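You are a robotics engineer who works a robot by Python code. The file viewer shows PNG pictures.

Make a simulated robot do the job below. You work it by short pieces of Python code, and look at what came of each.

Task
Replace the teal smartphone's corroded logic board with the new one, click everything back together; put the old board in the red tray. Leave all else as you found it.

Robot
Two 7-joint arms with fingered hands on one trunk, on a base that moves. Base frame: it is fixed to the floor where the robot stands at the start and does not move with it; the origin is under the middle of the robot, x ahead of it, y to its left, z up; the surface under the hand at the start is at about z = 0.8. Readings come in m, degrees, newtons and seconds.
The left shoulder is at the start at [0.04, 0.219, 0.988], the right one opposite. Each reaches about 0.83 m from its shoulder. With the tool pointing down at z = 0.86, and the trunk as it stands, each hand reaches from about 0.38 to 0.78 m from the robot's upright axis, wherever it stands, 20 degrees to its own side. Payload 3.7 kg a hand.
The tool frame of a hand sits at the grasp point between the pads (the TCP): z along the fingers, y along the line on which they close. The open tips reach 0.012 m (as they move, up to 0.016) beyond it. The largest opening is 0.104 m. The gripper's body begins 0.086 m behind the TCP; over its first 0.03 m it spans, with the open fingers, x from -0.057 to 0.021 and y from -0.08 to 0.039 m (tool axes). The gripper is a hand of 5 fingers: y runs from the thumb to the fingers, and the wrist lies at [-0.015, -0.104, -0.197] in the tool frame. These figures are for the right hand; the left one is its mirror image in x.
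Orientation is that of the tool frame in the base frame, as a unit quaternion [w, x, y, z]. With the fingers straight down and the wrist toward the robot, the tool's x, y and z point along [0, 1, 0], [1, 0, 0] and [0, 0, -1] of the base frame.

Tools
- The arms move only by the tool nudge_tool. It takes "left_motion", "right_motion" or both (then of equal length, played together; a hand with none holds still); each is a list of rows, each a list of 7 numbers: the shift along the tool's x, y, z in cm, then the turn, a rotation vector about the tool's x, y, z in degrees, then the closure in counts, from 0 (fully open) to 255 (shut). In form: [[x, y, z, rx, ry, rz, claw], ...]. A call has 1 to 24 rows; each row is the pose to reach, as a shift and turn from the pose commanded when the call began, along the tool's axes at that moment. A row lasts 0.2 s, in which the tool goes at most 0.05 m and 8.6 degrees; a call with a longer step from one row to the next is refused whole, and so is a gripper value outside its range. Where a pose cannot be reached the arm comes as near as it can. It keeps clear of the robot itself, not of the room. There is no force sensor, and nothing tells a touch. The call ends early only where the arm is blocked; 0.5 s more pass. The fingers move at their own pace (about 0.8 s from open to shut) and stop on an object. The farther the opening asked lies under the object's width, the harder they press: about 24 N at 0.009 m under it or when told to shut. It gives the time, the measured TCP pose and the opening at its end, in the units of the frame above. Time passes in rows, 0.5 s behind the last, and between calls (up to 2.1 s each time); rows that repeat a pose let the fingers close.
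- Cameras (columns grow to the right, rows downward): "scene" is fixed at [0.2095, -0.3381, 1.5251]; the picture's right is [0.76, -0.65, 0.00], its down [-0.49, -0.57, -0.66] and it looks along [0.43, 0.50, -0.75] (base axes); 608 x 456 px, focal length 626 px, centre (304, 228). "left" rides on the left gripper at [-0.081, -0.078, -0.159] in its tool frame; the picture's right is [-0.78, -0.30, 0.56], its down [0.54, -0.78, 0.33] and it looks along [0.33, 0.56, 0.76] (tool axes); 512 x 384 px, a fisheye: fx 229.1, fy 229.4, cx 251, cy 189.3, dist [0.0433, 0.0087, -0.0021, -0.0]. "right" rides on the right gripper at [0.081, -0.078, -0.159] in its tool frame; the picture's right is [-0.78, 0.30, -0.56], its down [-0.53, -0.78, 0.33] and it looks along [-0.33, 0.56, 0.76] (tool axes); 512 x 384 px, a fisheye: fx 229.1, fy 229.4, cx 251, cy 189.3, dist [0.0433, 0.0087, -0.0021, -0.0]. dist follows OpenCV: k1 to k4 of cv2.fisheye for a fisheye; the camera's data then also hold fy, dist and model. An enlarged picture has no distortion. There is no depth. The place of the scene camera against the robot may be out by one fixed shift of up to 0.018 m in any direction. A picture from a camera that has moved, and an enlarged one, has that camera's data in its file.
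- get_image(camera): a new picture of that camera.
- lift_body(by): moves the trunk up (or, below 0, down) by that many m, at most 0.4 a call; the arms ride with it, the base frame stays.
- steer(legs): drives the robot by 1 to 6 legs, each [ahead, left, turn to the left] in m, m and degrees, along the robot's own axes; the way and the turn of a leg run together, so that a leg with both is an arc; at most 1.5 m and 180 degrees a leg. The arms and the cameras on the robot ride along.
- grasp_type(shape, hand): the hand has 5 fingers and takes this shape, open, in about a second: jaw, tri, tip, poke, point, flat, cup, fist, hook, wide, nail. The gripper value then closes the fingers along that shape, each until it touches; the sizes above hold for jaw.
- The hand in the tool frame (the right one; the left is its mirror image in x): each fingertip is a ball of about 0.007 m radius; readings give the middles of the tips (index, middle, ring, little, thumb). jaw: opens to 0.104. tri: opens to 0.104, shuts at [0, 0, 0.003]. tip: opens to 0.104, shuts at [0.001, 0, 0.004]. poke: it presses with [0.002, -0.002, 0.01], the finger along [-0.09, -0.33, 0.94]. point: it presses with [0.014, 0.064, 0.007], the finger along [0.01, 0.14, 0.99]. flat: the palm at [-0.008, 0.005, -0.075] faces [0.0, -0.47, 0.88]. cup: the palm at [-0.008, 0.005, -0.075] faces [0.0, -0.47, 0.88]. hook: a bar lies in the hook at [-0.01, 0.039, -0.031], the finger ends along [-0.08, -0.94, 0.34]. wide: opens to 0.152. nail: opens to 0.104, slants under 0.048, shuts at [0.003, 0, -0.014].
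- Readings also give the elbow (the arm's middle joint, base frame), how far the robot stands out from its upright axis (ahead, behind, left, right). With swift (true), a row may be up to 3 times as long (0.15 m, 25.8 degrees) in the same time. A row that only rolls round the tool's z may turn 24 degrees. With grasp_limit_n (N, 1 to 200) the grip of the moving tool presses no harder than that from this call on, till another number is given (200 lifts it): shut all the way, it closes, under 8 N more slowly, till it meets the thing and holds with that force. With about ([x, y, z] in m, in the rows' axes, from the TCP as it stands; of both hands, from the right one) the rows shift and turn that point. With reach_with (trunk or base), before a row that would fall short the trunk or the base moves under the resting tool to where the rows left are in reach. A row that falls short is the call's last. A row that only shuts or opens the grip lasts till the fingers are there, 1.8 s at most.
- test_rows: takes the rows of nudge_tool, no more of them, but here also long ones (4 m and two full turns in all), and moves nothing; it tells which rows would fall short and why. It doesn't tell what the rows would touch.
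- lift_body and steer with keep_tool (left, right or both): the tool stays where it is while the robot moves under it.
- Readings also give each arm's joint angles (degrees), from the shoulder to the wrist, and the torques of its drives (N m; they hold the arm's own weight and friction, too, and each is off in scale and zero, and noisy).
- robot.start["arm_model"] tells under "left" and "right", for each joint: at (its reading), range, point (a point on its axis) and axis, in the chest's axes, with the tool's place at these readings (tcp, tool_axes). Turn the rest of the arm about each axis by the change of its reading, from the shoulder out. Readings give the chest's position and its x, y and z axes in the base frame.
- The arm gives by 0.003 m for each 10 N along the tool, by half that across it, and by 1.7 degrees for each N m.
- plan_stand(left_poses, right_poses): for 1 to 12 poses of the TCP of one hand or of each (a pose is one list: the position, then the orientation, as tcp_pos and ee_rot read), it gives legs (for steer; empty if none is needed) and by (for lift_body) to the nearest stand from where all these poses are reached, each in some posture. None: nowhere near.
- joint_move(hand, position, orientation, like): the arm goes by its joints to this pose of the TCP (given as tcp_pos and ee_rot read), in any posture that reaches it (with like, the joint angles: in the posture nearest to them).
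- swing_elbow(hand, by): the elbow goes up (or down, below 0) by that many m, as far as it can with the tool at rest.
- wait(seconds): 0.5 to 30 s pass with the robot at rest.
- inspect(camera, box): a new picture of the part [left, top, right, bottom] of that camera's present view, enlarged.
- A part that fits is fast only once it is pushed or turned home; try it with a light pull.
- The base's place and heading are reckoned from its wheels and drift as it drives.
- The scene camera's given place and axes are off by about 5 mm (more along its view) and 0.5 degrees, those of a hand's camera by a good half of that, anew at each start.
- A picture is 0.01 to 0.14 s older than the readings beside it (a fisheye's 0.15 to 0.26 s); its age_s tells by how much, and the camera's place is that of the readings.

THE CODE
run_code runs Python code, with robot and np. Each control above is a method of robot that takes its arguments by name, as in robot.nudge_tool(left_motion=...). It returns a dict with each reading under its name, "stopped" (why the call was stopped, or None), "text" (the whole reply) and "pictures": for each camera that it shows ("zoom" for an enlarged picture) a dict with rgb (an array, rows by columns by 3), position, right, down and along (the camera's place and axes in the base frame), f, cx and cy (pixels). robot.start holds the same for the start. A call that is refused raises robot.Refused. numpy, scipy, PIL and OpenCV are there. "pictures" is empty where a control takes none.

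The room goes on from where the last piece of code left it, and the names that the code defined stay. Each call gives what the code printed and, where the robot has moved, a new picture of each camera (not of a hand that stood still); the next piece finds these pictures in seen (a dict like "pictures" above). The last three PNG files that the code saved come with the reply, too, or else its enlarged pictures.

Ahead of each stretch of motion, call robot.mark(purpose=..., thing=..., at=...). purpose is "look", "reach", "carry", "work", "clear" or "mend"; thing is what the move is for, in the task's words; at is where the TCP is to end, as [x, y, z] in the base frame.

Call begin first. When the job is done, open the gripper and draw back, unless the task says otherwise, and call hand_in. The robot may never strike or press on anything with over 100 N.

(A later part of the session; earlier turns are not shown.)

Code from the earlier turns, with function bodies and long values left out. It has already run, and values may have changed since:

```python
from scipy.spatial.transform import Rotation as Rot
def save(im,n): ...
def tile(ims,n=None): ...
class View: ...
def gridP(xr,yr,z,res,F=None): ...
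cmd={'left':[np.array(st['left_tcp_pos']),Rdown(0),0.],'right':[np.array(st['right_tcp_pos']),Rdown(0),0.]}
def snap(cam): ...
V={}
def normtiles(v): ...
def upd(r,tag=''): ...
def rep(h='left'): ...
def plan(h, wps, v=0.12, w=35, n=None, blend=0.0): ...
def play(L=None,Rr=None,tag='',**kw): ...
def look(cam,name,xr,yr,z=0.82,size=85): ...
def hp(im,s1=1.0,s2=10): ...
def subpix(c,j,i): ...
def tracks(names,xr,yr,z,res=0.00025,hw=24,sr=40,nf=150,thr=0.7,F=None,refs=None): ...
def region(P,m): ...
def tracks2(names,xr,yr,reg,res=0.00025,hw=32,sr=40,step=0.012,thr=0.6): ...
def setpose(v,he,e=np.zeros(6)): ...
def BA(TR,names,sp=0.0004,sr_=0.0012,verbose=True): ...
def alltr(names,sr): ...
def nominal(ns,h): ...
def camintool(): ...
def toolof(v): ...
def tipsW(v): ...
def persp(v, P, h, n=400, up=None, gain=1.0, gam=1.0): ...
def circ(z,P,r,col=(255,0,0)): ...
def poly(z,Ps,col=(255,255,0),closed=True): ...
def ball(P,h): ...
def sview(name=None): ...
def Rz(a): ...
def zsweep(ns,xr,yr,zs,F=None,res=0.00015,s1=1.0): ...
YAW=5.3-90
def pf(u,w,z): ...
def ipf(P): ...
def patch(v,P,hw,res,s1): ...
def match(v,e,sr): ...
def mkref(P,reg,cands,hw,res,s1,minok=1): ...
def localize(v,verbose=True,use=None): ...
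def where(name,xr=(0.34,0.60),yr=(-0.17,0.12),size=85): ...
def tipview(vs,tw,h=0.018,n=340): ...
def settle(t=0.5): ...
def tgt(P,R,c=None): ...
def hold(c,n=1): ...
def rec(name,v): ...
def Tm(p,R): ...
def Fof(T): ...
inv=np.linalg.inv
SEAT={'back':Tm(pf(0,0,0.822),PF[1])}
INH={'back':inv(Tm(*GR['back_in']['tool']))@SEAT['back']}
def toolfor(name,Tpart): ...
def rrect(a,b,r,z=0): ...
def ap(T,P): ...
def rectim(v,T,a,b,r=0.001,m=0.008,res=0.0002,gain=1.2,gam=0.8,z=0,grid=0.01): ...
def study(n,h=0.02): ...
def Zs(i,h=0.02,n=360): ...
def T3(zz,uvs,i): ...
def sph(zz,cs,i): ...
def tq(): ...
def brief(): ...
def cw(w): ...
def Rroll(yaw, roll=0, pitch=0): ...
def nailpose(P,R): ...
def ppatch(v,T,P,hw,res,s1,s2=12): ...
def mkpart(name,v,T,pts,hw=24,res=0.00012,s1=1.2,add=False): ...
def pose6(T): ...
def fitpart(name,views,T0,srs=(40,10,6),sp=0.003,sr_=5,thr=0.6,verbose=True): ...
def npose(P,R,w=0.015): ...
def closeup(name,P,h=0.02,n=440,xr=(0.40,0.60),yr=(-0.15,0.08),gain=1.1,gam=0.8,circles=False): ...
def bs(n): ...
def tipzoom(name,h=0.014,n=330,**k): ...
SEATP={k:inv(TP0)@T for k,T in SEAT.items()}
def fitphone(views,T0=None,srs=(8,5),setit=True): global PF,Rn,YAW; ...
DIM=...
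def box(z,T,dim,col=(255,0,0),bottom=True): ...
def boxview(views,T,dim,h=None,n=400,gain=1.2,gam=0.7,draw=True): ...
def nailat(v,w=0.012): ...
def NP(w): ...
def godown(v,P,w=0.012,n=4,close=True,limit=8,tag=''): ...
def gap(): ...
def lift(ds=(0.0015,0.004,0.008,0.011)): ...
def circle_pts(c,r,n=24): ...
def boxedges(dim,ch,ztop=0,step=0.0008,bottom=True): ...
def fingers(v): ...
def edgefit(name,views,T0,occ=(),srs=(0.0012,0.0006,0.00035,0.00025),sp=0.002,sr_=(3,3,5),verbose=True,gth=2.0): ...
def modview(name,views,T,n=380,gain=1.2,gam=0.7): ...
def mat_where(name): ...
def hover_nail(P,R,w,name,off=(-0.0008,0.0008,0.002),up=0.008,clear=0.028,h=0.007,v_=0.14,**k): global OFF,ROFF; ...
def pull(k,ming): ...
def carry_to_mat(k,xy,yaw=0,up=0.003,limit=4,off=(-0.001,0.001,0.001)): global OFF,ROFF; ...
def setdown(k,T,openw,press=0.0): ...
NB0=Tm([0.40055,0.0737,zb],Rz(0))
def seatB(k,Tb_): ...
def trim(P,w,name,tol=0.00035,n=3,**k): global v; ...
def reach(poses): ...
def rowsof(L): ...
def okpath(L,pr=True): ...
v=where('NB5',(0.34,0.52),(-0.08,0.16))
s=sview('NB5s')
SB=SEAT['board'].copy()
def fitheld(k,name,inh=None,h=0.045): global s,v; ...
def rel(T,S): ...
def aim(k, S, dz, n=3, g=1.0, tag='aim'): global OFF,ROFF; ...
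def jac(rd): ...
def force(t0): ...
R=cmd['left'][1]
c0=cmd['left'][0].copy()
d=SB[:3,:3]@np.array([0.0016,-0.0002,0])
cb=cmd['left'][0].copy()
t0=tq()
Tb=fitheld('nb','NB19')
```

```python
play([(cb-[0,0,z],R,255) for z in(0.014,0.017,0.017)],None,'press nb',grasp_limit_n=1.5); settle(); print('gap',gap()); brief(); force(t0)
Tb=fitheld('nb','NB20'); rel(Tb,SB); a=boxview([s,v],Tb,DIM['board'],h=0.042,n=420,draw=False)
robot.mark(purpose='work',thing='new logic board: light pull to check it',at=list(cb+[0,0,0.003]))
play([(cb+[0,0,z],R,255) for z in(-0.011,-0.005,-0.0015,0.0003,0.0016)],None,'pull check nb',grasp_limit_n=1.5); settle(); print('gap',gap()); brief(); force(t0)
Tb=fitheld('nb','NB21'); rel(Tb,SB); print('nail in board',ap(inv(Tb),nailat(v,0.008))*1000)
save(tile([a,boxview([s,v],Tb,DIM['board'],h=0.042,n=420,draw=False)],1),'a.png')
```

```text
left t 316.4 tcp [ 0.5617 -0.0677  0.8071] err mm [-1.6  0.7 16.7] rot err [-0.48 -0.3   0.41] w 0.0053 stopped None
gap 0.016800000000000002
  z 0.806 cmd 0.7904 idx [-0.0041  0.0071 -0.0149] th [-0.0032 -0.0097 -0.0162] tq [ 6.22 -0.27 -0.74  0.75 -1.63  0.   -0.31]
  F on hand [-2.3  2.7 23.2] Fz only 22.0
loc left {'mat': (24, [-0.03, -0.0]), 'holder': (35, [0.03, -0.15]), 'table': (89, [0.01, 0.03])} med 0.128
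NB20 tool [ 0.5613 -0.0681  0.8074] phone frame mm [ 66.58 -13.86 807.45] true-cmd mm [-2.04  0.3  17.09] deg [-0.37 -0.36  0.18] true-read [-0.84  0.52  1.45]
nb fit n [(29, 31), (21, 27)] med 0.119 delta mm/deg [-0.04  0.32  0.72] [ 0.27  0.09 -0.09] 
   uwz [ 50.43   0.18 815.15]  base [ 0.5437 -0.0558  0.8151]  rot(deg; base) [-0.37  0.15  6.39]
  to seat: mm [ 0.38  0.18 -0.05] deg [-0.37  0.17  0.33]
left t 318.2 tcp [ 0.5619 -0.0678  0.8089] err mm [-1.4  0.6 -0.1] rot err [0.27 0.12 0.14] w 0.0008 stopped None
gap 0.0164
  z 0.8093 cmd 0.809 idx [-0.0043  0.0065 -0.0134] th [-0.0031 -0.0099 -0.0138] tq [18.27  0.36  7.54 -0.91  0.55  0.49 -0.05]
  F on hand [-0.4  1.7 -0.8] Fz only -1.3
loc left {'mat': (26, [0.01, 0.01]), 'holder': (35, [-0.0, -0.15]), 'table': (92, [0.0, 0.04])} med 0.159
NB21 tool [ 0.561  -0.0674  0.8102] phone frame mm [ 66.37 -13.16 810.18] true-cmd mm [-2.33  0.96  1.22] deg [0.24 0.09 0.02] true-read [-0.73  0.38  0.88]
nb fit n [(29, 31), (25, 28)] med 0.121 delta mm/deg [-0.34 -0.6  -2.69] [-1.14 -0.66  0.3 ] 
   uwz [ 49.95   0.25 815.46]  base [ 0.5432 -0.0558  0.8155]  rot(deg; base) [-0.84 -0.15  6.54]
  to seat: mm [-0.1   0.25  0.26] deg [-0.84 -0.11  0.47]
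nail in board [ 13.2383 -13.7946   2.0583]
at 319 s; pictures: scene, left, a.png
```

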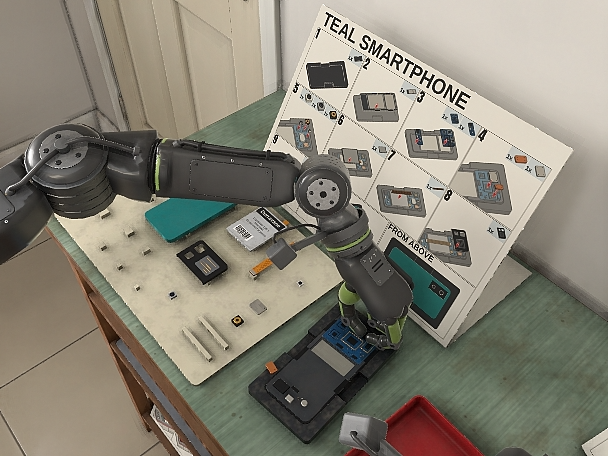

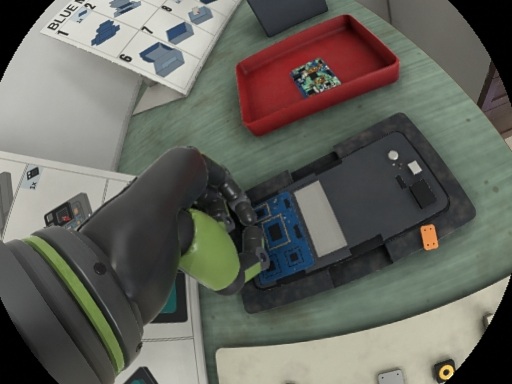

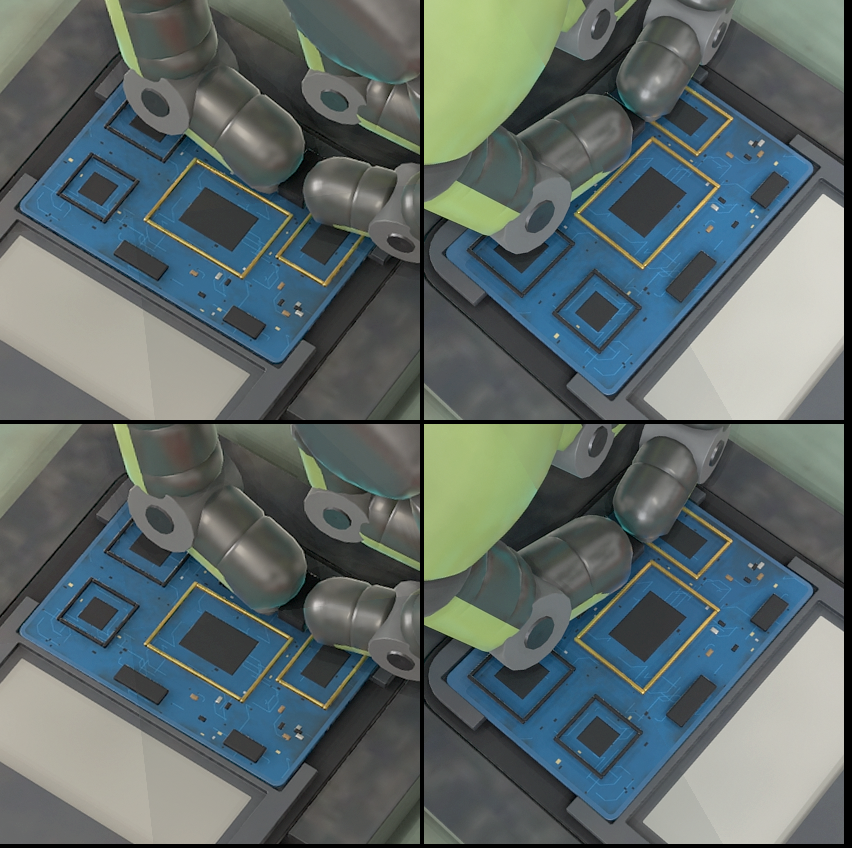

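```python
out=[]
for b in([400,115,470,167],[455,150,525,225],[345,82,410,130]):
    out.append(robot.inspect(camera='scene',box=b)['pictures']['zoom']['rgb'])
save(tile(out[:2]),'a.png'); save(out[2],'b.png')
```

```text
at 319 s; pictures: a.png, b.png
```

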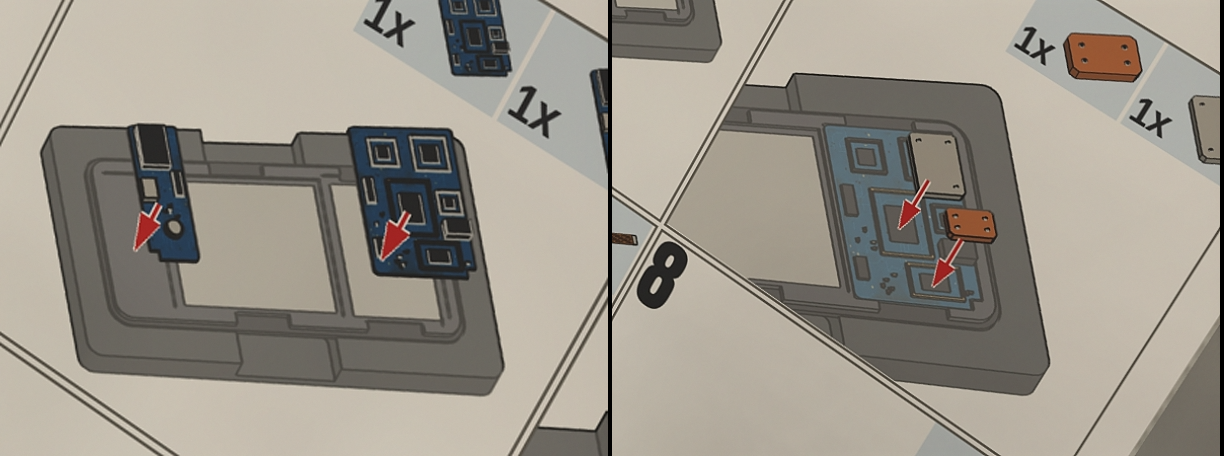

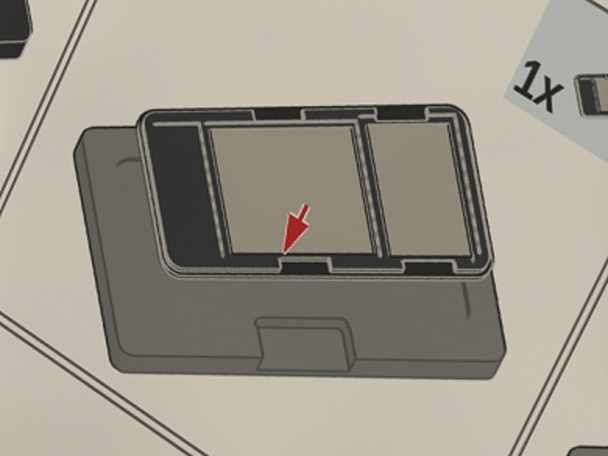

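```python
robot.mark(purpose='clear',thing='new logic board',at=list(cmd['left'][0]+[0,0,0.004]))
c0=cmd['left'][0].copy(); play([(c0,R,cw(0.0065)),(c0+[0,0,0.002],R,cw(0.0065)),(c0+[0,0,0.005],R,cw(0.0065))],None,'let go nb'); settle(); print('gap',gap())
def fitfree(k,name,T0,h=0.045):
    global v,s
    v=where(name,(0.40,0.61),(-0.15,0.08)); s=sview(name+'s'); s.cover(ball(T0[:3,3],h),60); normtiles(s)
    return fitpart(k,[s,v],T0)
Tb=fitfree('nb','NB22',SB); rel(Tb,SB); fitphone([s,v],setit=False)
save(boxview([s,v],Tb,DIM['board'],h=0.042,n=520,draw=False),'a.png')
```

```text
left t 320.2 tcp [ 0.5618 -0.0659  0.8141] err mm [-1.5  2.5  0.1] rot err [0.39 0.13 0.14] w 0.0078 stopped None
gap 0.0217
loc left {'mat': (30, [0.01, 0.02]), 'holder': (35, [-0.02, -0.16]), 'table': (93, [0.0, 0.03])} med 0.137
NB22 tool [ 0.5615 -0.0662  0.8151] phone frame mm [ 67.03 -12.01 815.06] true-cmd mm [-1.79  2.18  1.1 ] deg [0.25 0.11 0.02] true-read [-0.29 -0.1   0.96]
nb fit n [(31, 32), (21, 29)] med 0.125 delta mm/deg [-0.06  0.18  0.04] [-0.47 -0.14  0.46] 
   uwz [ 49.99   0.18 815.24]  base [ 0.5433 -0.0559  0.8152]  rot(deg; base) [-0.46 -0.17  6.53]
  to seat: mm [-0.06  0.18  0.04] deg [-0.47 -0.14  0.46]
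phone moved mm [ 0.03 -0.05] deg 0.04 per view [(15, [-0.05, -0.13]), (22, [0.02, 0.07])] med 0.16
at 321 s; pictures: scene, left, a.png
```

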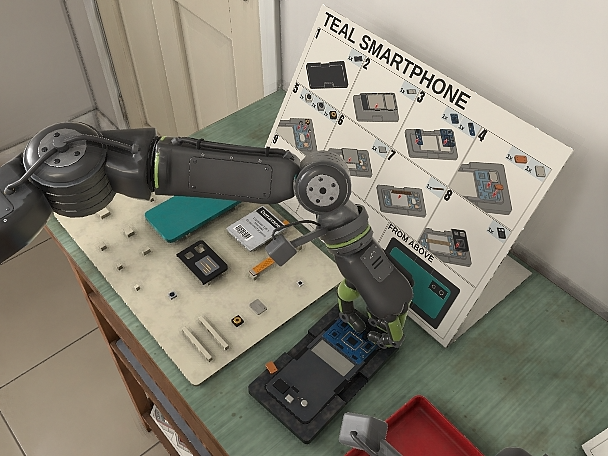

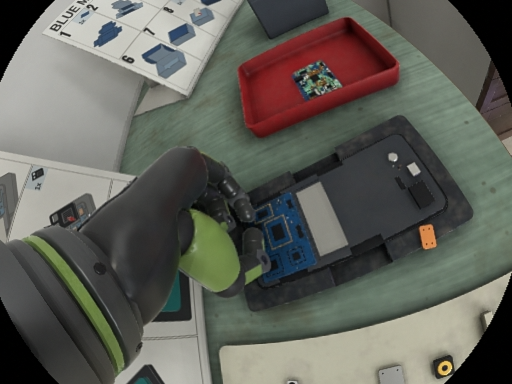

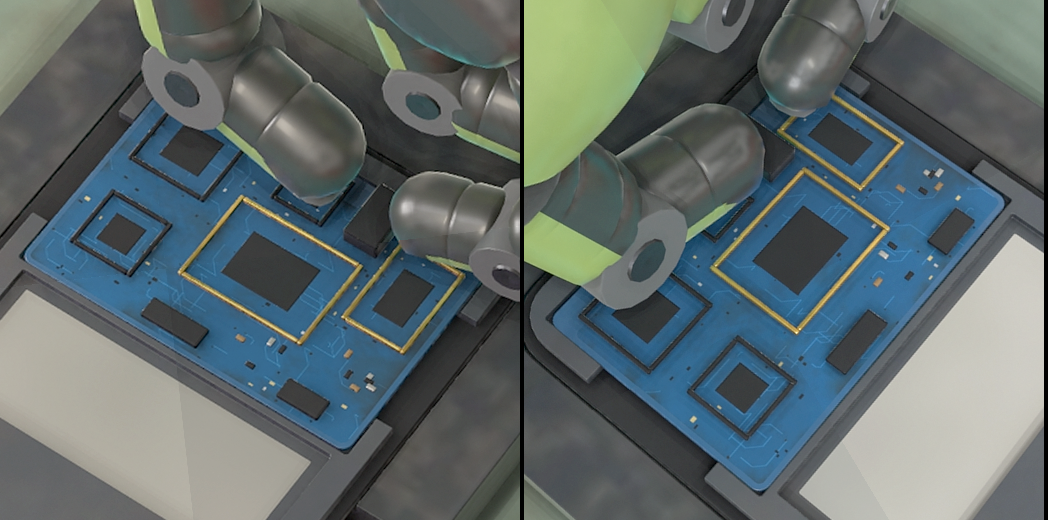

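```python
T0=SEAT['board']
for a_,b_ in(('B12','B12s'),('CB1','CB1s'),('CB3','CB3s'),('CA2','CA2s'),('SB1','SB1s'),('SB2','SB2s'),('SB3','SB3s'),('O1','O1s'),('SA2','SA2s'),('SA4','SA4s'),('CC4','CC4s'),('OB1','OB1s')):
    try:
        T=fitpart('ob',[V[b_],V[a_]],T0,verbose=False); Tp_=fitphone([V[b_],V[a_]],setit=False); print(a_,end=''); rel(T,Tp_@SEATP['board'])
    except Exception as e: print(a_,'fail',e)
pts=[(-0.0122,-0.0112),(-0.0143,-0.006),(-0.0098,-0.027),(-0.007,-0.022),(-0.0183,-0.0145),(-0.0067,0.029),(-0.0155,-0.0265),(-0.0115,-0.026),(-0.011,0.014),(-0.0185,0.026),(-0.0165,0.019),(-0.001,0.026),(0.0,0.010),(-0.0057,0.0033),(-0.0057,-0.0092),(0.0035,0.0033),(-0.012,0.024),(-0.012,0.018),(0.002,-0.0205),(0.002,-0.026),(-0.012,0.009)]
mkpart('nbf',V['L4'],NB0,pts,hw=16)
fitpart('nbf',[V['L4'],V['S10']],NB0); fitpart('nbf',[V['NB1'],V['NB1s']],NB0)
T=fitpart('nbf',[s,v],SB); rel(T,SEAT['board'])
save(v.base['rgb'],'a.png')
```

```text
phone moved mm [-0.05 -0.18] deg -0.04 per view [(15, [-0.03, -0.21]), (12, [0.02, 0.35])] med 0.3
B12  to seat: mm [ 0.17  0.2  -0.08] deg [-0.01  0.05  0.07]
phone moved mm [0.07 0.03] deg 0.12 per view [(14, [-0.04, -0.09]), (22, [-0.0, 0.06])] med 0.15
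CB1  to seat: mm [-0.   -0.07 -0.14] deg [ 0.08 -0.04 -0.08]
phone moved mm [0.07 0.01] deg 0.1 per view [(13, [-0.06, -0.11]), (22, [0.02, 0.09])] med 0.15
CB3  to seat: mm [-0.45 -0.03 -0.05] deg [-0.06 -0.12 -0.17]
phone moved mm [0.07 0.01] deg 0.11 per view [(13, [-0.07, -0.1]), (21, [0.02, 0.05])] med 0.13
CA2  to seat: mm [-0.43 -0.02 -0.11] deg [-0.09 -0.13 -0.12]
phone moved mm [0.06 0.09] deg 0.04 per view [(11, [-0.05, 0.01]), (8, [0.05, -0.06])] med 0.16
SB1  to seat: mm [ 0.32 -0.47 -1.09] deg [-2.91 -1.46 -1.62]
phone moved mm [0.05 0.05] deg 0.02 per view [(15, [-0.03, 0.02]), (9, [0.14, -0.11])] med 0.18
SB2  to seat: mm [-2.13 -0.48  4.01] deg [-4.05 -7.14  6.2 ]
phone moved mm [0.07 0.13] deg 0.08 per view [(13, [-0.03, 0.01]), (8, [0.08, -0.07])] med 0.16
SB3  to seat: mm [-3.06  0.04  1.05] deg [-0.7  -2.43 -2.69]
phone moved mm [ 0.03 -0.07] deg 0.02 per view [(11, [0.01, -0.14]), (25, [0.02, 0.06])] med 0.16
O1  to seat: mm [-3.11  0.35  0.67] deg [ 0.1   1.58 -2.43]
phone moved mm [0.09 0.01] deg 0.09 per view [(13, [-0.0, -0.09]), (23, [0.01, 0.02])] med 0.13
SA2  to seat: mm [-3.13  0.2   0.54] deg [ 0.08  1.87 -2.53]
phone moved mm [ 0.08 -0.05] deg 0.08 per view [(12, [-0.04, -0.12]), (24, [0.01, 0.06])] med 0.14
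SA4  to seat: mm [-3.29  0.53  0.76] deg [ 0.17  1.84 -2.59]
phone moved mm [0.05 0.04] deg 0.02 per view [(13, [0.01, 0.0]), (10, [0.03, -0.02])] med 0.16
CC4  to seat: mm [-2.66  2.63 -1.92] deg [ 5.99 -9.   -4.12]
phone moved mm [ 0.04 -0.07] deg 0.03 per view [(13, [-0.05, -0.11]), (24, [0.04, 0.05])] med 0.14
OB1  to seat: mm [-5.49  0.9   0.73] deg [ 0.37  1.63 -3.53]
nbf fit n [(21, 21), (20, 21)] med 0.038 delta mm/deg [-0.02  0.07 -0.21] [0.02 0.14 0.04] 
   uwz [-78.27 144.18 813.92]  base [0.4005 0.0738 0.8139]  rot(deg; base) [0.02 0.14 0.04]
nbf fit n [(17, 21), (21, 21)] med 0.082 delta mm/deg [-0.01  0.03 -0.19] [-0.08  0.49  0.06] 
   uwz [-78.27 144.14 813.94]  base [0.4005 0.0737 0.8139]  rot(deg; base) [-0.08  0.49  0.06]
nbf fit n [(20, 20), (17, 20)] med 0.072 delta mm/deg [-0.05  0.1   0.15] [-0.25  0.53  0.46] 
   uwz [ 50.     0.1  815.35]  base [ 0.5433 -0.056   0.8154]  rot(deg; base) [-0.27  0.52  6.52]
  to seat: mm [-0.18  0.   -0.15] deg [-0.25  0.53  0.46]
at 321 s; pictures: a.png
```

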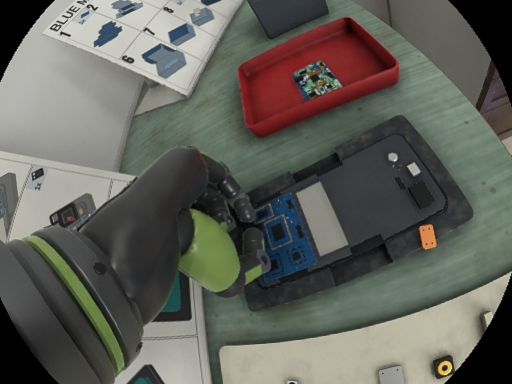

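```python
def relB(k,a_,b_,T0b):
    Tb_=fitpart('ob',[V[b_],V[a_]],T0b,verbose=False); S_=seatB(k,Tb_)
    for q in(V[a_],V[b_]): pass
    T=edgefit(k,[V[b_],V[a_]],S_,fingers(V[a_]),verbose=False); print(a_,k,end=''); rel(T,S_); return Tb_,T
for a_,b_ in(('CB1','CB1s'),('CB2','CB2s'),('CB3','CB3s'),('CA2','CA2s')):
    T=fitpart('ob',[V[b_],V[a_]],SEAT['board'],verbose=False); print(a_,'board',end=''); rel(T,SEAT['board'])
    for k in('shA','shB','camC'): relB(k,a_,b_,SEAT['board'])
Tl_=fitpart('ob',[V['O1s'],V['O1']],SEAT['board'],verbose=False)
for a_,b_ in(('O1','O1s'),('SA2','SA2s')): Tb_,T=relB('shA',a_,b_,Tl_)
out=[persp(V[n],pf(0.05,0,0.817),0.04,380,gain=1.2,gam=0.7)['rgb'] for n in('CB1','CB3','CA2','SB1','SB2','SB3')]
save(tile(out,3),'a.png')
```

```text
CB1 board  to seat: mm [ 0.07  0.06 -0.14] deg [ 0.08 -0.04  0.03]
CB1 shA  to seat: mm [ 0.34  0.09 -0.55] deg [ 0.3  -3.16  0.58]
CB1 shB  to seat: mm [0.3  0.23 0.38] deg [-2.81 -6.69 -1.7 ]
CB1 camC  to seat: mm [ 0.56 -0.8  -1.59] deg [-0.01  1.06 -0.53]
CB2 board  to seat: mm [ 0.09  0.12 -0.16] deg [-0.06  0.09  0.02]
CB2 shA  to seat: mm [ 0.41 -0.16  0.36] deg [ 0.09 -1.6  -0.34]
CB2 shB  to seat: mm [ 0.14 -0.01  0.05] deg [ 4.06 -8.63  3.43]
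CB2 camC  to seat: mm [ 0.46  0.57 -0.42] deg [0.52 0.76 1.15]
CB3 board  to seat: mm [-0.38  0.06 -0.05] deg [-0.06 -0.12 -0.08]
CB3 shA  to seat: mm [-0.48 -0.45  0.68] deg [-0.05  4.4   0.76]
CB3 shB  to seat: mm [ 0.33  0.19 -0.02] deg [-2.14 -5.3  -1.64]
CB3 camC  to seat: mm [ 1.73 -1.35 -3.08] deg [0.63 0.36 0.74]
CA2 board  to seat: mm [-0.36  0.08 -0.11] deg [-0.09 -0.13 -0.01]
CA2 shA  to seat: mm [ 0.29 -0.1   0.03] deg [ 0.02 -0.86  0.24]
CA2 shB  to seat: mm [-0.03  0.16  0.3 ] deg [-2.12 -1.94 -0.27]
edgefit: too few
CA2 camC  to seat: mm [-0.  0.  0.] deg [-0. -0. -0.]
O1 shA  to seat: mm [-0.28  0.11 -0.01] deg [-0.1  -0.18  0.07]
SA2 shA  to seat: mm [-0.3   0.14  0.12] deg [-0.19 -0.94  0.15]
at 321 s; pictures: a.png
```

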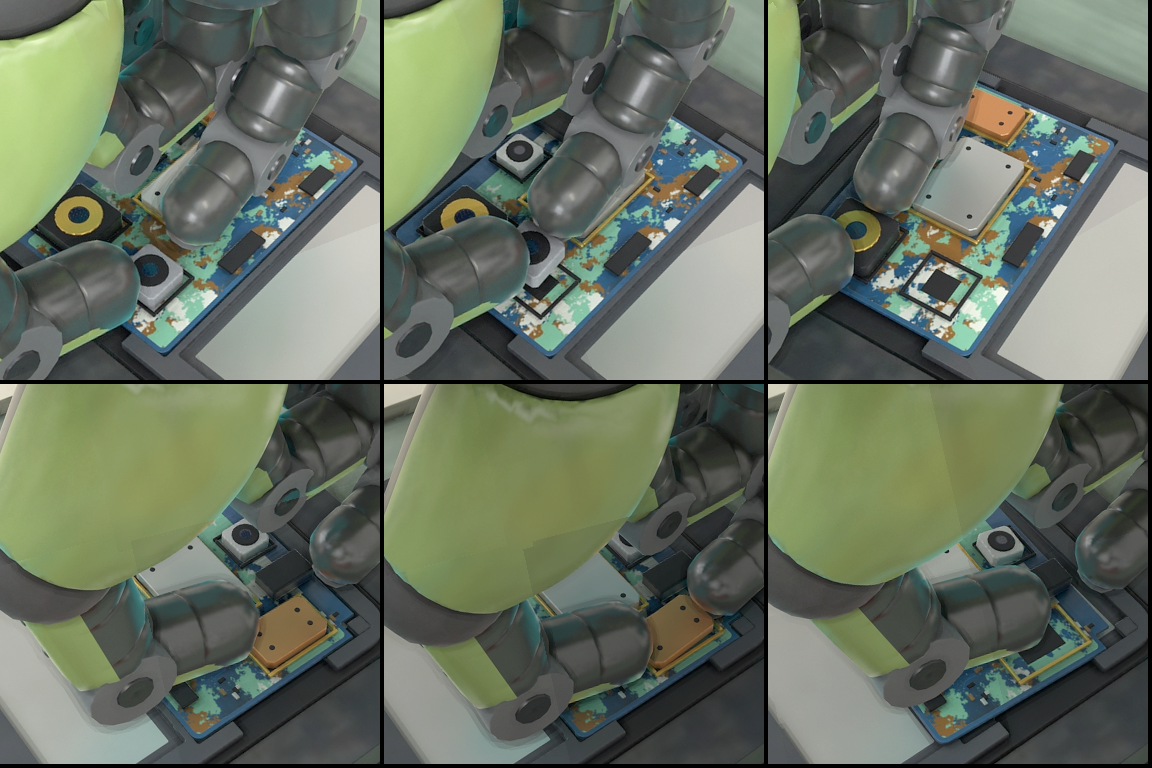

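```python
Rn=Rroll(YAW,-0.5,0); Pc=pf(0.0495,-0.0005,0.8155); OFF=np.array([-0.0012,0.0012,0.002]); ROFF=np.array([0.1,0,-0.15])
robot.mark(purpose='work',thing='new logic board: press it home in the middle',at=list(npose(Pc,Rn,0)))
c0=cmd['left'][0].copy()
L=plan('left',[(c0+[0,0,0.002],None,None),tgt(npose(Pc+[0,0,0.007],Rn,0),Rn,255),tgt(npose(Pc+[0,0,0.002],Rn,0),Rn,255)],v=0.05,blend=0.1)
play(L,None,'to board centre',grasp_limit_n=8); t0=tq(); cb=cmd['left'][0].copy(); R=cmd['left'][1]
play([(cb-[0,0,z],R,255) for z in(0.003,0.008,0.013,0.017,0.017)],None,'press nb'); settle(); brief(); force(t0)
Tb=fitfree('nb','NB23',Tb); rel(Tb,SB); print('nail uwz',ipf(nailat(v,0))*1000)
save(boxview([s,v],Tb,DIM['board'],h=0.042,n=520,draw=False),'a.png')
```

```text
left t 321.9 tcp [ 0.546  -0.0563  0.8097] err mm [-2.2  1.1  1.4] rot err [0.02 0.02 0.1 ] w 0.0 stopped None
left t 323.2 tcp [ 0.5475 -0.0578  0.8051] err mm [-0.7 -0.4 13.8] rot err [-0.77 -0.13  0.1 ] w 0.0 stopped None
  z 0.8051 cmd 0.7913 idx [-0.0043  0.0043 -0.0147] th [-0.003  -0.0075 -0.0169] tq [ 6.9  -0.66  0.42  0.16 -0.98 -0.41 -0.25]
  F on hand [-2.7  2.7 21.5] Fz only 20.1
loc left {'mat': (31, [-0.02, 0.01]), 'holder': (33, [0.04, -0.16]), 'table': (75, [-0.01, 0.03])} med 0.159
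NB23 tool [ 0.5466 -0.0575  0.8068] phone frame mm [ 53.14  -1.76 806.77] true-cmd mm [-1.63 -0.05 15.47] deg [-0.7  -0.18  0.11] true-read [-0.89  0.43  1.67]
nb fit n [(15, 16), (13, 19)] med 0.145 delta mm/deg [ 0.01 -0.04  0.02] [-0.01 -0.23  0.04] 
   uwz [ 50.     0.13 815.26]  base [ 0.5433 -0.0559  0.8153]  rot(deg; base) [-0.46 -0.4   6.57]
  to seat: mm [-0.05  0.13  0.06] deg [-0.48 -0.37  0.51]
nail uwz [ 48.9267  -1.6108 813.9616]
at 324 s; pictures: scene, left, a.png
```

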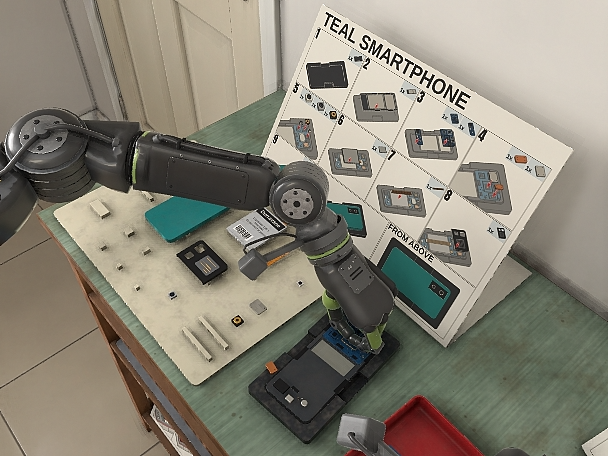

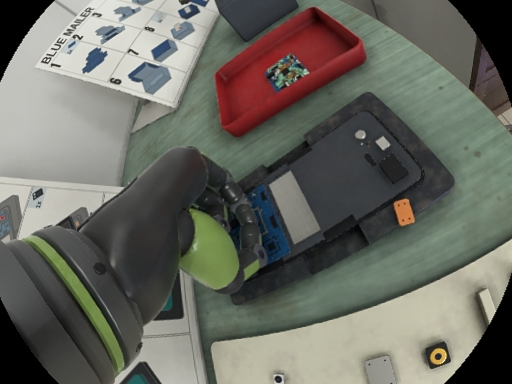

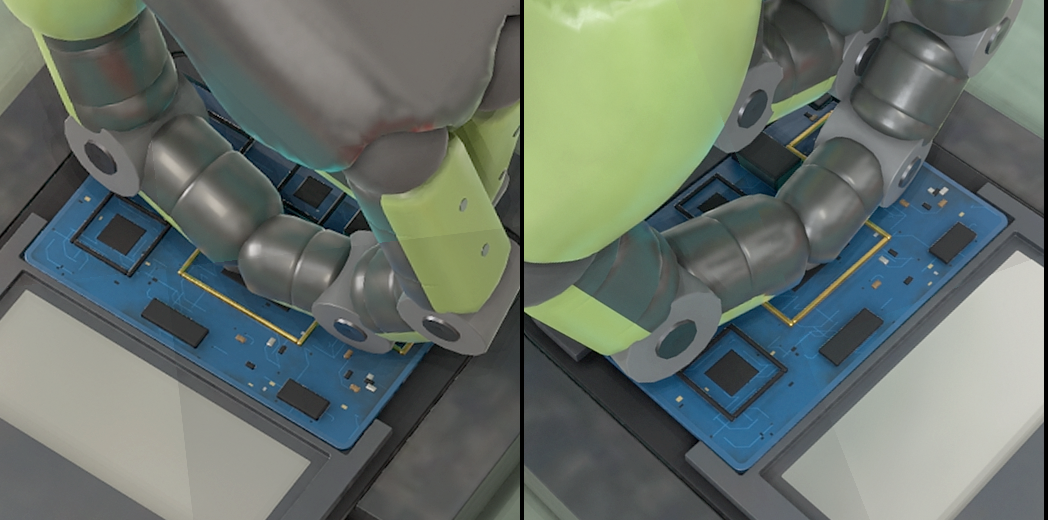

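```python
Pe=ap(Tb,np.array([0.0145,-0.01215,0.0])); Pe[2]=0.8155+0.0019
robot.mark(purpose='work',thing='new logic board: light pull to check it',at=list(npose(Pe,Rn,0.008)))
OFF=np.array([-0.0015,0.0012,0.0015]); c=cw(0.0065)
L=[(cb+[0,0,z],R,255) for z in(-0.011,-0.004)]; cmd0=cmd['left']; cmd['left']=[L[-1][0],R,255]
L+=plan('left',[(cb+[0,0,0.006],R,255),tgt(npose(Pe+[0,0,0.007],Rn,0.008),Rn,c),tgt(npose(Pe+[0,0,0.004],Rn,0.008),Rn,c)],v=0.05,blend=0.08); cmd['left']=cmd0
play(L,None,'to ear',grasp_limit_n=1.5); settle(); brief()
Tb=fitfree('nb','NB24',Tb); rel(Tb,SB); print('nail err',(nailat(v,0.008)-Pe)*1000)
save(boxview([s,v],Tb,DIM['board'],h=0.042,n=420,draw=False),'a.png')
```

```text
left t 325.4 tcp [ 0.5616 -0.0661  0.8159] err mm [-2.8  1.1  3.2] rot err [ 0.13  0.14 -0.02] w 0.0074 stopped None
  z 0.8159 cmd 0.8127 idx [-0.0026  0.0107 -0.0147] th [-0.0023 -0.0114 -0.0149] tq [17.69  1.46  7.73 -0.77  0.52  0.62  0.02]
loc left {'mat': (27, [-0.0, 0.02]), 'holder': (35, [0.03, -0.2]), 'table': (90, [0.0, 0.02])} med 0.152
NB24 tool [ 0.5619 -0.0667  0.8165] phone frame mm [ 67.41 -12.55 816.55] true-cmd mm [-2.48  0.49  3.85] deg [-0.01  0.17 -0.05] true-read [ 0.24 -0.7   0.65]
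nb fit n [(31, 32), (22, 31)] med 0.125 delta mm/deg [ 0.01  0.05 -0.01] [ 0.04  0.27 -0.04] 
   uwz [ 50.01   0.19 815.25]  base [ 0.5433 -0.0559  0.8153]  rot(deg; base) [-0.43 -0.12  6.53]
  to seat: mm [-0.04  0.19  0.05] deg [-0.44 -0.1   0.46]
nail err [-0.9575 -0.7046  6.3598]
at 326 s; pictures: scene, left, a.png
```

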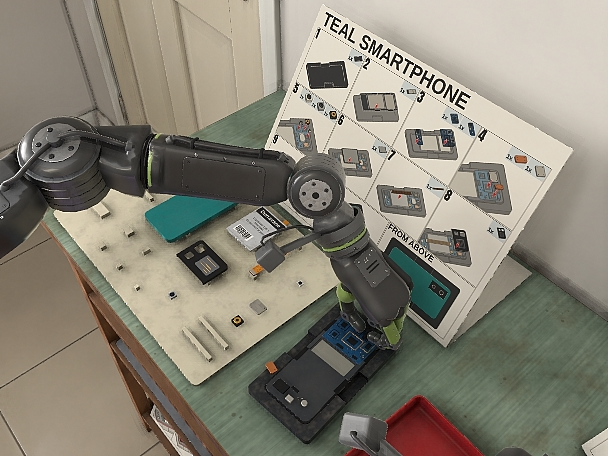

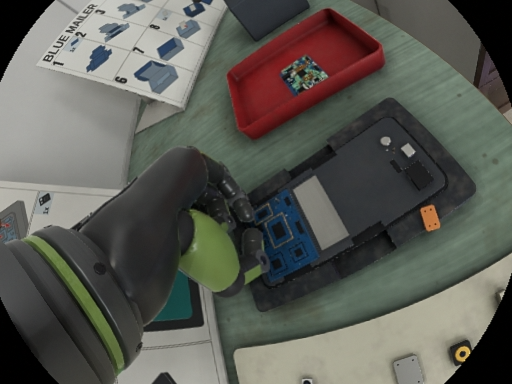

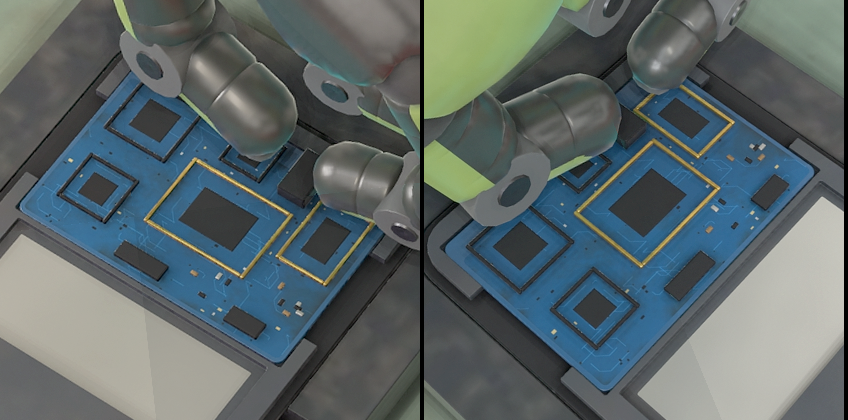

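```python
godown(v,Pe+[0,0,0.0003],w=0.008,n=3,close=True,limit=1.5,tag='pinch ear'); settle(); brief(); print('gap',gap()); t0=tq()
Tb=fitfree('nb','NB25',Tb); rel(Tb,SB); print('nail err',(nailat(v,0.008)-Pe)*1000); z0=nailat(v,0.008)[2]
if gap()>0.0155:
    lift((0.001,0.002)); settle(); print('gap',gap()); force(t0)
    Tb=fitfree('nb','NB26',Tb); rel(Tb,SB); print('nail rose',(nailat(v,0.008)[2]-z0)*1000)
save(boxview([s,v],Tb,DIM['board'],h=0.042,n=420,draw=False),'a.png')
```

```text
left t 327.6 tcp [ 0.5643 -0.0662  0.8084] err mm [-1.1  0.3  1.8] rot err [0.02 0.14 0.1 ] w 0.003 stopped None
  z 0.8085 cmd 0.8066 idx [-0.004   0.0087 -0.0126] th [-0.0022 -0.009  -0.0159] tq [16.53  1.29  6.16 -0.71  0.33 -0.15 -0.05]
gap 0.0177
loc left {'mat': (27, [0.02, 0.0]), 'holder': (35, [-0.0, -0.14]), 'table': (91, [0.0, 0.02])} med 0.144
NB25 tool [ 0.5641 -0.0661  0.8095] phone frame mm [ 69.62 -12.14 809.46] true-cmd mm [-1.28  0.43  2.82] deg [-0.04  0.19 -0.01] true-read [-0.2   0.04  0.96]
nb fit n [(29, 32), (23, 30)] med 0.117 delta mm/deg [-0.22  0.14 -0.06] [-0.02  0.02 -0.22] 
   uwz [ 49.78   0.33 815.19]  base [ 0.5431 -0.0558  0.8152]  rot(deg; base) [-0.46 -0.1   6.31]
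  to seat: mm [-0.27  0.33 -0.01] deg [-0.46 -0.08  0.25]
nail err [ 1.2006 -0.0618 -0.7308]
left t 328.9 tcp [ 0.5639 -0.0642  0.8103] err mm [-1.5  2.3  1.7] rot err [0.13 0.14 0.1 ] w 0.0028 stopped None
gap 0.017
  F on hand [-1.6  1.8 -1. ] Fz only -1.9
loc left {'mat': (29, [-0.02, 0.02]), 'holder': (35, [0.01, -0.14]), 'table': (91, [-0.0, 0.02])} med 0.139
NB26 tool [ 0.5639 -0.0658  0.8118] phone frame mm [ 69.45 -11.88 811.82] true-cmd mm [-1.48  0.66  3.18] deg [-0.    0.15 -0.03] true-read [-0.1  -1.22  1.22]
nb fit n [(29, 31), (22, 31)] med 0.135 delta mm/deg [ 0.05 -0.02  1.24] [-2.14  0.14  0.13] 
   uwz [ 49.83   0.32 816.43]  base [ 0.5431 -0.0558  0.8164]  rot(deg; base) [-2.61 -0.08  6.44]
  to seat: mm [-0.22  0.32  1.23] deg [-2.61  0.05  0.37]
nail rose 2.3618804445736385
at 330 s; pictures: scene, left, a.png
```

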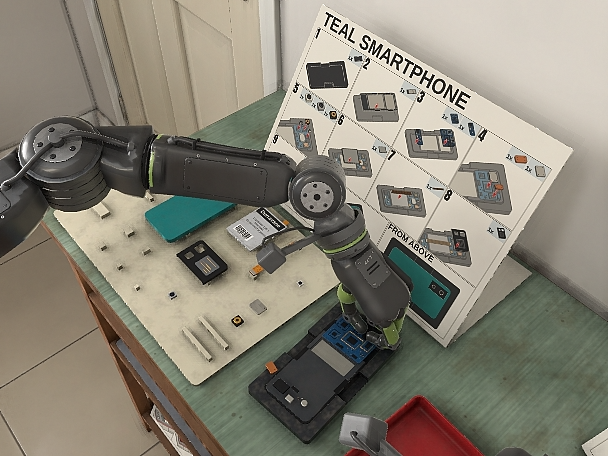

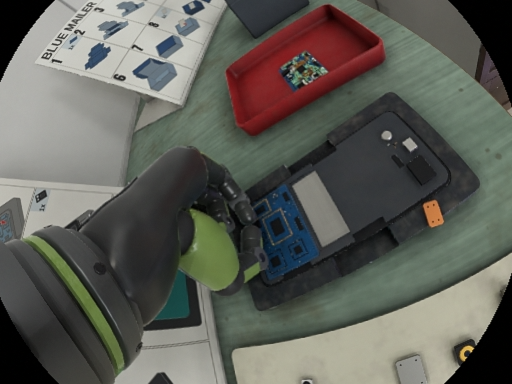

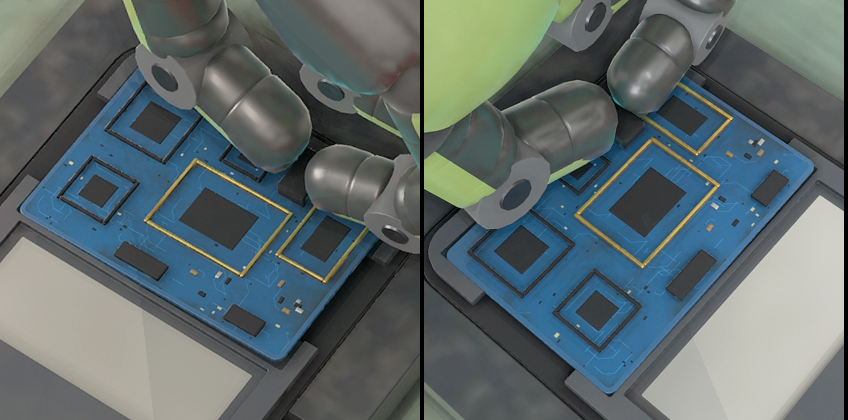

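```python
robot.mark(purpose='work',thing='new logic board: lift it clear and press it home again',at=list(cmd['left'][0]))
cb=cmd['left'][0].copy(); R=cmd['left'][1]
L=[(cb,R,255)]+[(cb+[0,0,z],R,255) for z in(0.003,0.010,0.020,0.028,0.032,0.032,0.027,0.018,0.009,0.004)]
play(L,None,'clear nb',grasp_limit_n=5); settle(); print('gap',gap()); brief(); t0=tq()
INH['nb']=inv(Tm(*toolof(V['NB26'])))@Tb
Tb=fitheld('nb','NB27'); rel(Tb,SB); print('nail in board',ap(inv(Tb),nailat(v,0.008))*1000)
save(boxview([s,v],Tb,DIM['board'],h=0.042,n=420,draw=True),'a.png')
```

```text
left t 332.4 tcp [ 0.5654 -0.0648  0.814 ] err mm [0.  1.7 1.4] rot err [0.13 0.14 0.1 ] w 0.0 stopped None
gap 0.0116
  z 0.8141 cmd 0.8126 idx [-0.004   0.0047 -0.0153] th [-0.0032 -0.0069 -0.016 ] tq [17.76  0.44  7.28 -0.59  0.5   0.64 -0.05]
loc left {'mat': (28, [-0.0, 0.03]), 'holder': (35, [0.0, -0.2]), 'table': (93, [0.0, 0.02])} med 0.144
NB27 tool [ 0.5642 -0.0643  0.8146] phone frame mm [ 69.95 -10.37 814.64] true-cmd mm [-1.14  2.22  2.  ] deg [-0.01  0.15 -0.04] true-read [-1.06  0.74  0.54]
nb fit n [(33, 35), (22, 32)] med 0.116 delta mm/deg [-2.65 -3.03 -3.17] [ 1.35  1.5  -4.82] 
   uwz [ 47.7   -1.36 816.21]  base [ 0.5412 -0.0576  0.8162]  rot(deg; base) [-1.35  1.39  1.57]
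  to seat: mm [-2.35 -1.36  1.01] deg [-1.28  1.46 -4.49]
nail in board [18.9213 -7.6159  5.9253]
at 333 s; pictures: scene, left, a.png
```

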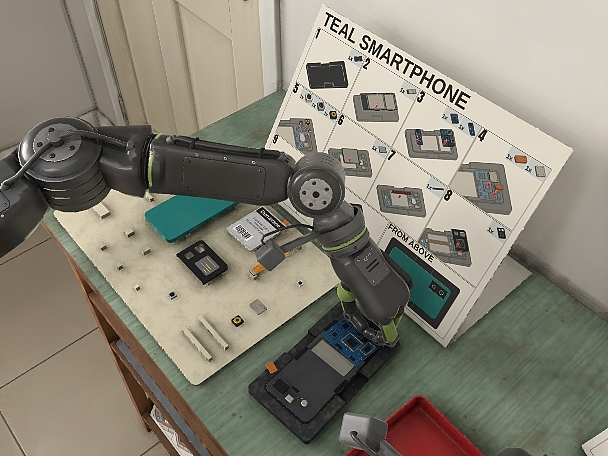

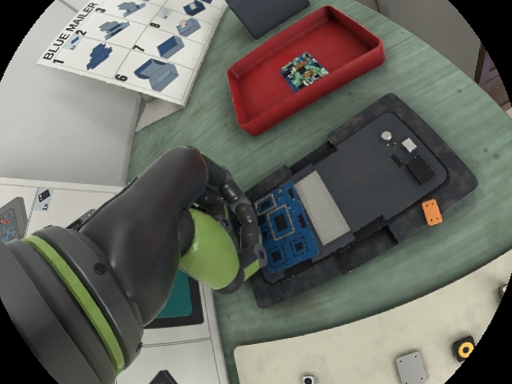

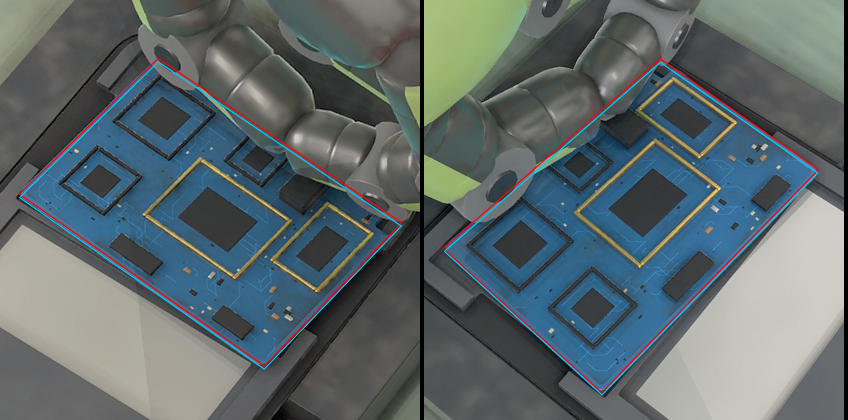

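```python
yb=np.degrees(np.arctan2(Tb[1,0],Tb[0,0])); Rg=Rot.from_rotvec(np.radians([-1.0,1.4,0])).as_matrix()@Rroll(yb-90,-0.5,0)
Pe=ap(Tb,np.array([0.0137,-0.01215,0.0003+0.0015]))
robot.mark(purpose='mend',thing='new logic board: grip it anew',at=list(npose(Pe,Rg,0.008)))
OFF=np.array([-0.0015,0.0012,0.002]); ROFF=np.array([0,0.1,-0.1]); c=cw(0.0065)
play(plan('left',[tgt(npose(Pe+[0,0,0.0045],Rg,0.008),Rg,c)],n=3)+[],None,'to ear',grasp_limit_n=5); settle(); brief()
Tb=fitfree('nb','NB28',Tb); rel(Tb,SB); print('nail err',(nailat(v,0.008)-Pe)*1000)
godown(v,Pe,w=0.008,n=3,close=False,limit=5,tag='down ear'); settle(); brief()
Tb=fitfree('nb','NB29',Tb); print('nail in board',ap(inv(Tb),nailat(v,0.008))*1000)
save(tile([persp(q,Pe+[0,0,0.002],0.018,450,gain=1.4,gam=0.7)['rgb'] for q in (s,v)]),'a.png')
```

```text
left t 334.0 tcp [ 0.5583 -0.0703  0.8152] err mm [-2.1  0.4  2. ] rot err [-0.   -0.16  0.17] w 0.0069 stopped None
  z 0.8151 cmd 0.8132 idx [-0.0031  0.0112 -0.0139] th [-0.0026 -0.0109 -0.0151] tq [17.9   0.71  7.48 -0.14  0.57  0.61 -0.01]
loc left {'mat': (28, [-0.03, 0.04]), 'holder': (34, [0.01, -0.18]), 'table': (88, [0.01, 0.04])} med 0.156
NB28 tool [ 0.559  -0.0687  0.8158] phone frame mm [ 64.26 -14.2  815.8 ] true-cmd mm [-1.42  1.98  2.63] deg [ 0.14 -0.15  0.1 ] true-read [0.59 1.63 0.7 ]
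nb fit n [(30, 32), (20, 30)] med 0.131 delta mm/deg [-0.02 -0.03  0.07] [-0.13 -0.06 -0.07] 
   uwz [ 47.68  -1.38 816.28]  base [ 0.5411 -0.0577  0.8163]  rot(deg; base) [-1.48  1.32  1.51]
  to seat: mm [-2.37 -1.38  1.08] deg [-1.41  1.4  -4.55]
nail err [0.0438 0.7546 5.1163]
left t 335.3 tcp [ 0.5594 -0.0679  0.8109] err mm [-1.   3.5  2.9] rot err [ 0.11 -0.15  0.29] w 0.0079 stopped None
  z 0.8109 cmd 0.808 idx [-0.0031  0.0112 -0.0139] th [-0.0026 -0.0109 -0.0151] tq [17.93  1.28  7.44 -0.31  0.55  0.5  -0.02]
loc left {'mat': (27, [-0.04, 0.02]), 'holder': (34, [-0.0, -0.16]), 'table': (85, [0.0, 0.03])} med 0.153
NB29 tool [ 0.559  -0.0686  0.8111] phone frame mm [ 64.25 -14.15 811.06] true-cmd mm [-1.39  2.79  3.01] deg [ 0.14 -0.15  0.11] true-read [-0.43 -0.62  0.16]
nb fit n [(28, 29), (18, 28)] med 0.111 delta mm/deg [-0.    0.03 -0.04] [0.12 0.13 0.03] 
   uwz [ 47.67  -1.35 816.24]  base [ 0.5411 -0.0576  0.8162]  rot(deg; base) [-1.37  1.45  1.54]
nail in board [ 13.7756 -11.3438   2.1866]
at 336 s; pictures: scene, left, a.png
```

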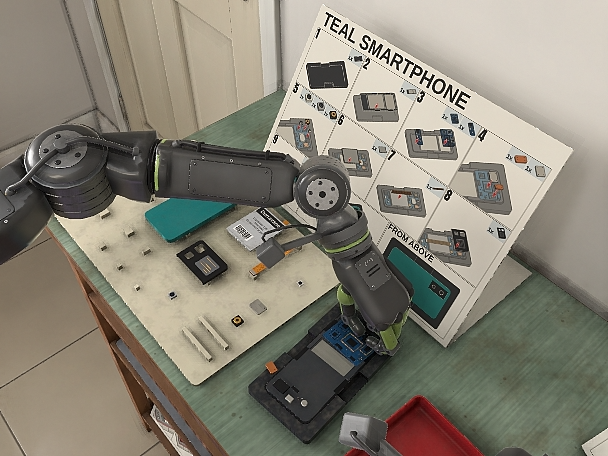

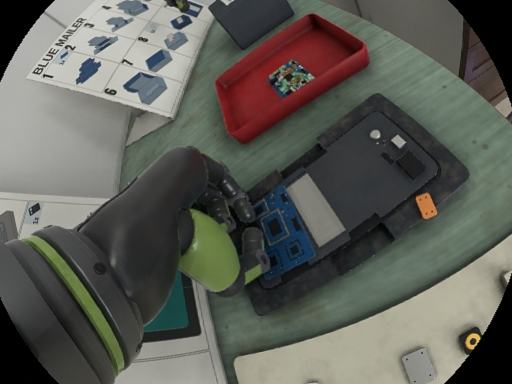

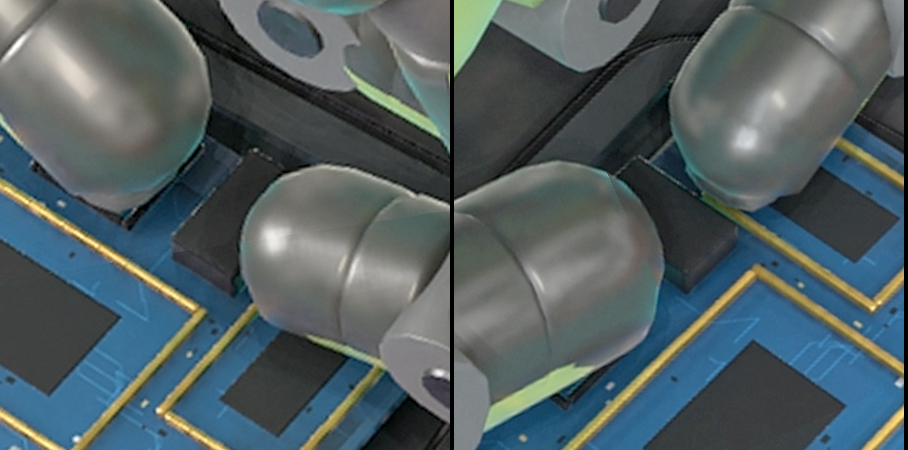

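```python
c0=cmd['left'][0].copy(); R=cmd['left'][1]; e=c0+Tb[:3,:3]@np.array([-0.0002,-0.0012,-0.0006])
play([(e,R,cmd['left'][2]),(e,R,cmd['left'][2]),(e,R,255)],None,'pinch ear',grasp_limit_n=5); settle(); print('gap',gap())
Tb=fitfree('nb','NB30',Tb); rel(Tb,SB); print('nail in board',ap(inv(Tb),nailat(v,0.008))*1000); INH['nb']=inv(Tm(*toolof(v)))@Tb
if gap()>0.0155:
    robot.mark(purpose='work',thing='new logic board: lift it clear and press it home again',at=list(toolfor('nb',SB)[0]))
    OFF=np.array([-0.0012,0.0015,0.0022]); ROFF=v.roff.copy(); S2=SB@Tm([0,0,0],Rot.from_euler('y',2.0,degrees=True).as_matrix()); p,R2=toolfor('nb',S2); c0=cmd['left'][0].copy()
    L=plan('left',[(c0+[0,0,0.010],None,None),tgt(p+[0,0,0.026],R2)],n=6)
    cm=cmd['left']; cmd['left']=list(L[-1]); L+=plan('left',[tgt(p+[0,0,0.005],R2)],n=4); cmd['left']=cm
    play(L,None,'clear nb'); settle(); print('gap',gap())
    Tb=fitheld('nb','NB31'); rel(Tb,SB); print('nail in board',ap(inv(Tb),nailat(v,0.008))*1000)
save(boxview([s,v],Tb,DIM['board'],h=0.042,n=420,draw=True),'a.png')
```

```text
left t 337.4 tcp [ 0.5582 -0.071   0.8102] err mm [-2.   1.6  2.7] rot err [-0.   -0.16  0.29] w 0.0027 stopped None
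gap 0.0175
loc left {'mat': (28, [-0.02, 0.02]), 'holder': (33, [0.01, -0.16]), 'table': (85, [0.01, 0.03])} med 0.141
NB30 tool [ 0.558  -0.0707  0.8105] phone frame mm [ 63.1  -16.17 810.51] true-cmd mm [-2.15  1.88  3.02] deg [ 0.15 -0.17  0.12] true-read [-0.16  0.25  0.21]
nb fit n [(29, 30), (20, 28)] med 0.111 delta mm/deg [-0.18  0.07  0.02] [ 0.    0.04 -0.29] 
   uwz [ 47.5   -1.27 816.26]  base [ 0.541  -0.0576  0.8163]  rot(deg; base) [-1.37  1.49  1.25]
  to seat: mm [-2.55 -1.27  1.06] deg [-1.29  1.56 -4.81]
nail in board [ 13.0447 -13.4348   1.5448]
left t 340.2 tcp [ 0.5625 -0.0671  0.8121] err mm [-0.1  2.   0.3] rot err [-0.03 -0.1  -0.16] w 0.0024 stopped None
gap 0.0177
loc left {'mat': (29, [-0.04, -0.01]), 'holder': (34, [-0.0, -0.17]), 'table': (92, [0.01, 0.03])} med 0.162
NB31 tool [ 0.5615 -0.0678  0.8131] phone frame mm [ 66.9  -13.56 813.11] true-cmd mm [-1.07  1.35  1.32] deg [ 0.04 -0.07 -0.21] true-read [-1.05 -0.76  0.81]
nb fit n [(28, 30), (23, 28)] med 0.111 delta mm/deg [ 1.4   1.2  -1.27] [-1.39 -3.35 -4.29] 
   uwz [ 51.61   1.13 818.01]  base [ 0.5448 -0.0548  0.818 ]  rot(deg; base) [-1.51 -1.32  1.47]
  to seat: mm [1.56 1.13 2.81] deg [-1.57 -1.24 -4.59]
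nail in board [ 12.8442 -13.7726   1.7549]
at 341 s; pictures: scene, left, a.png
```

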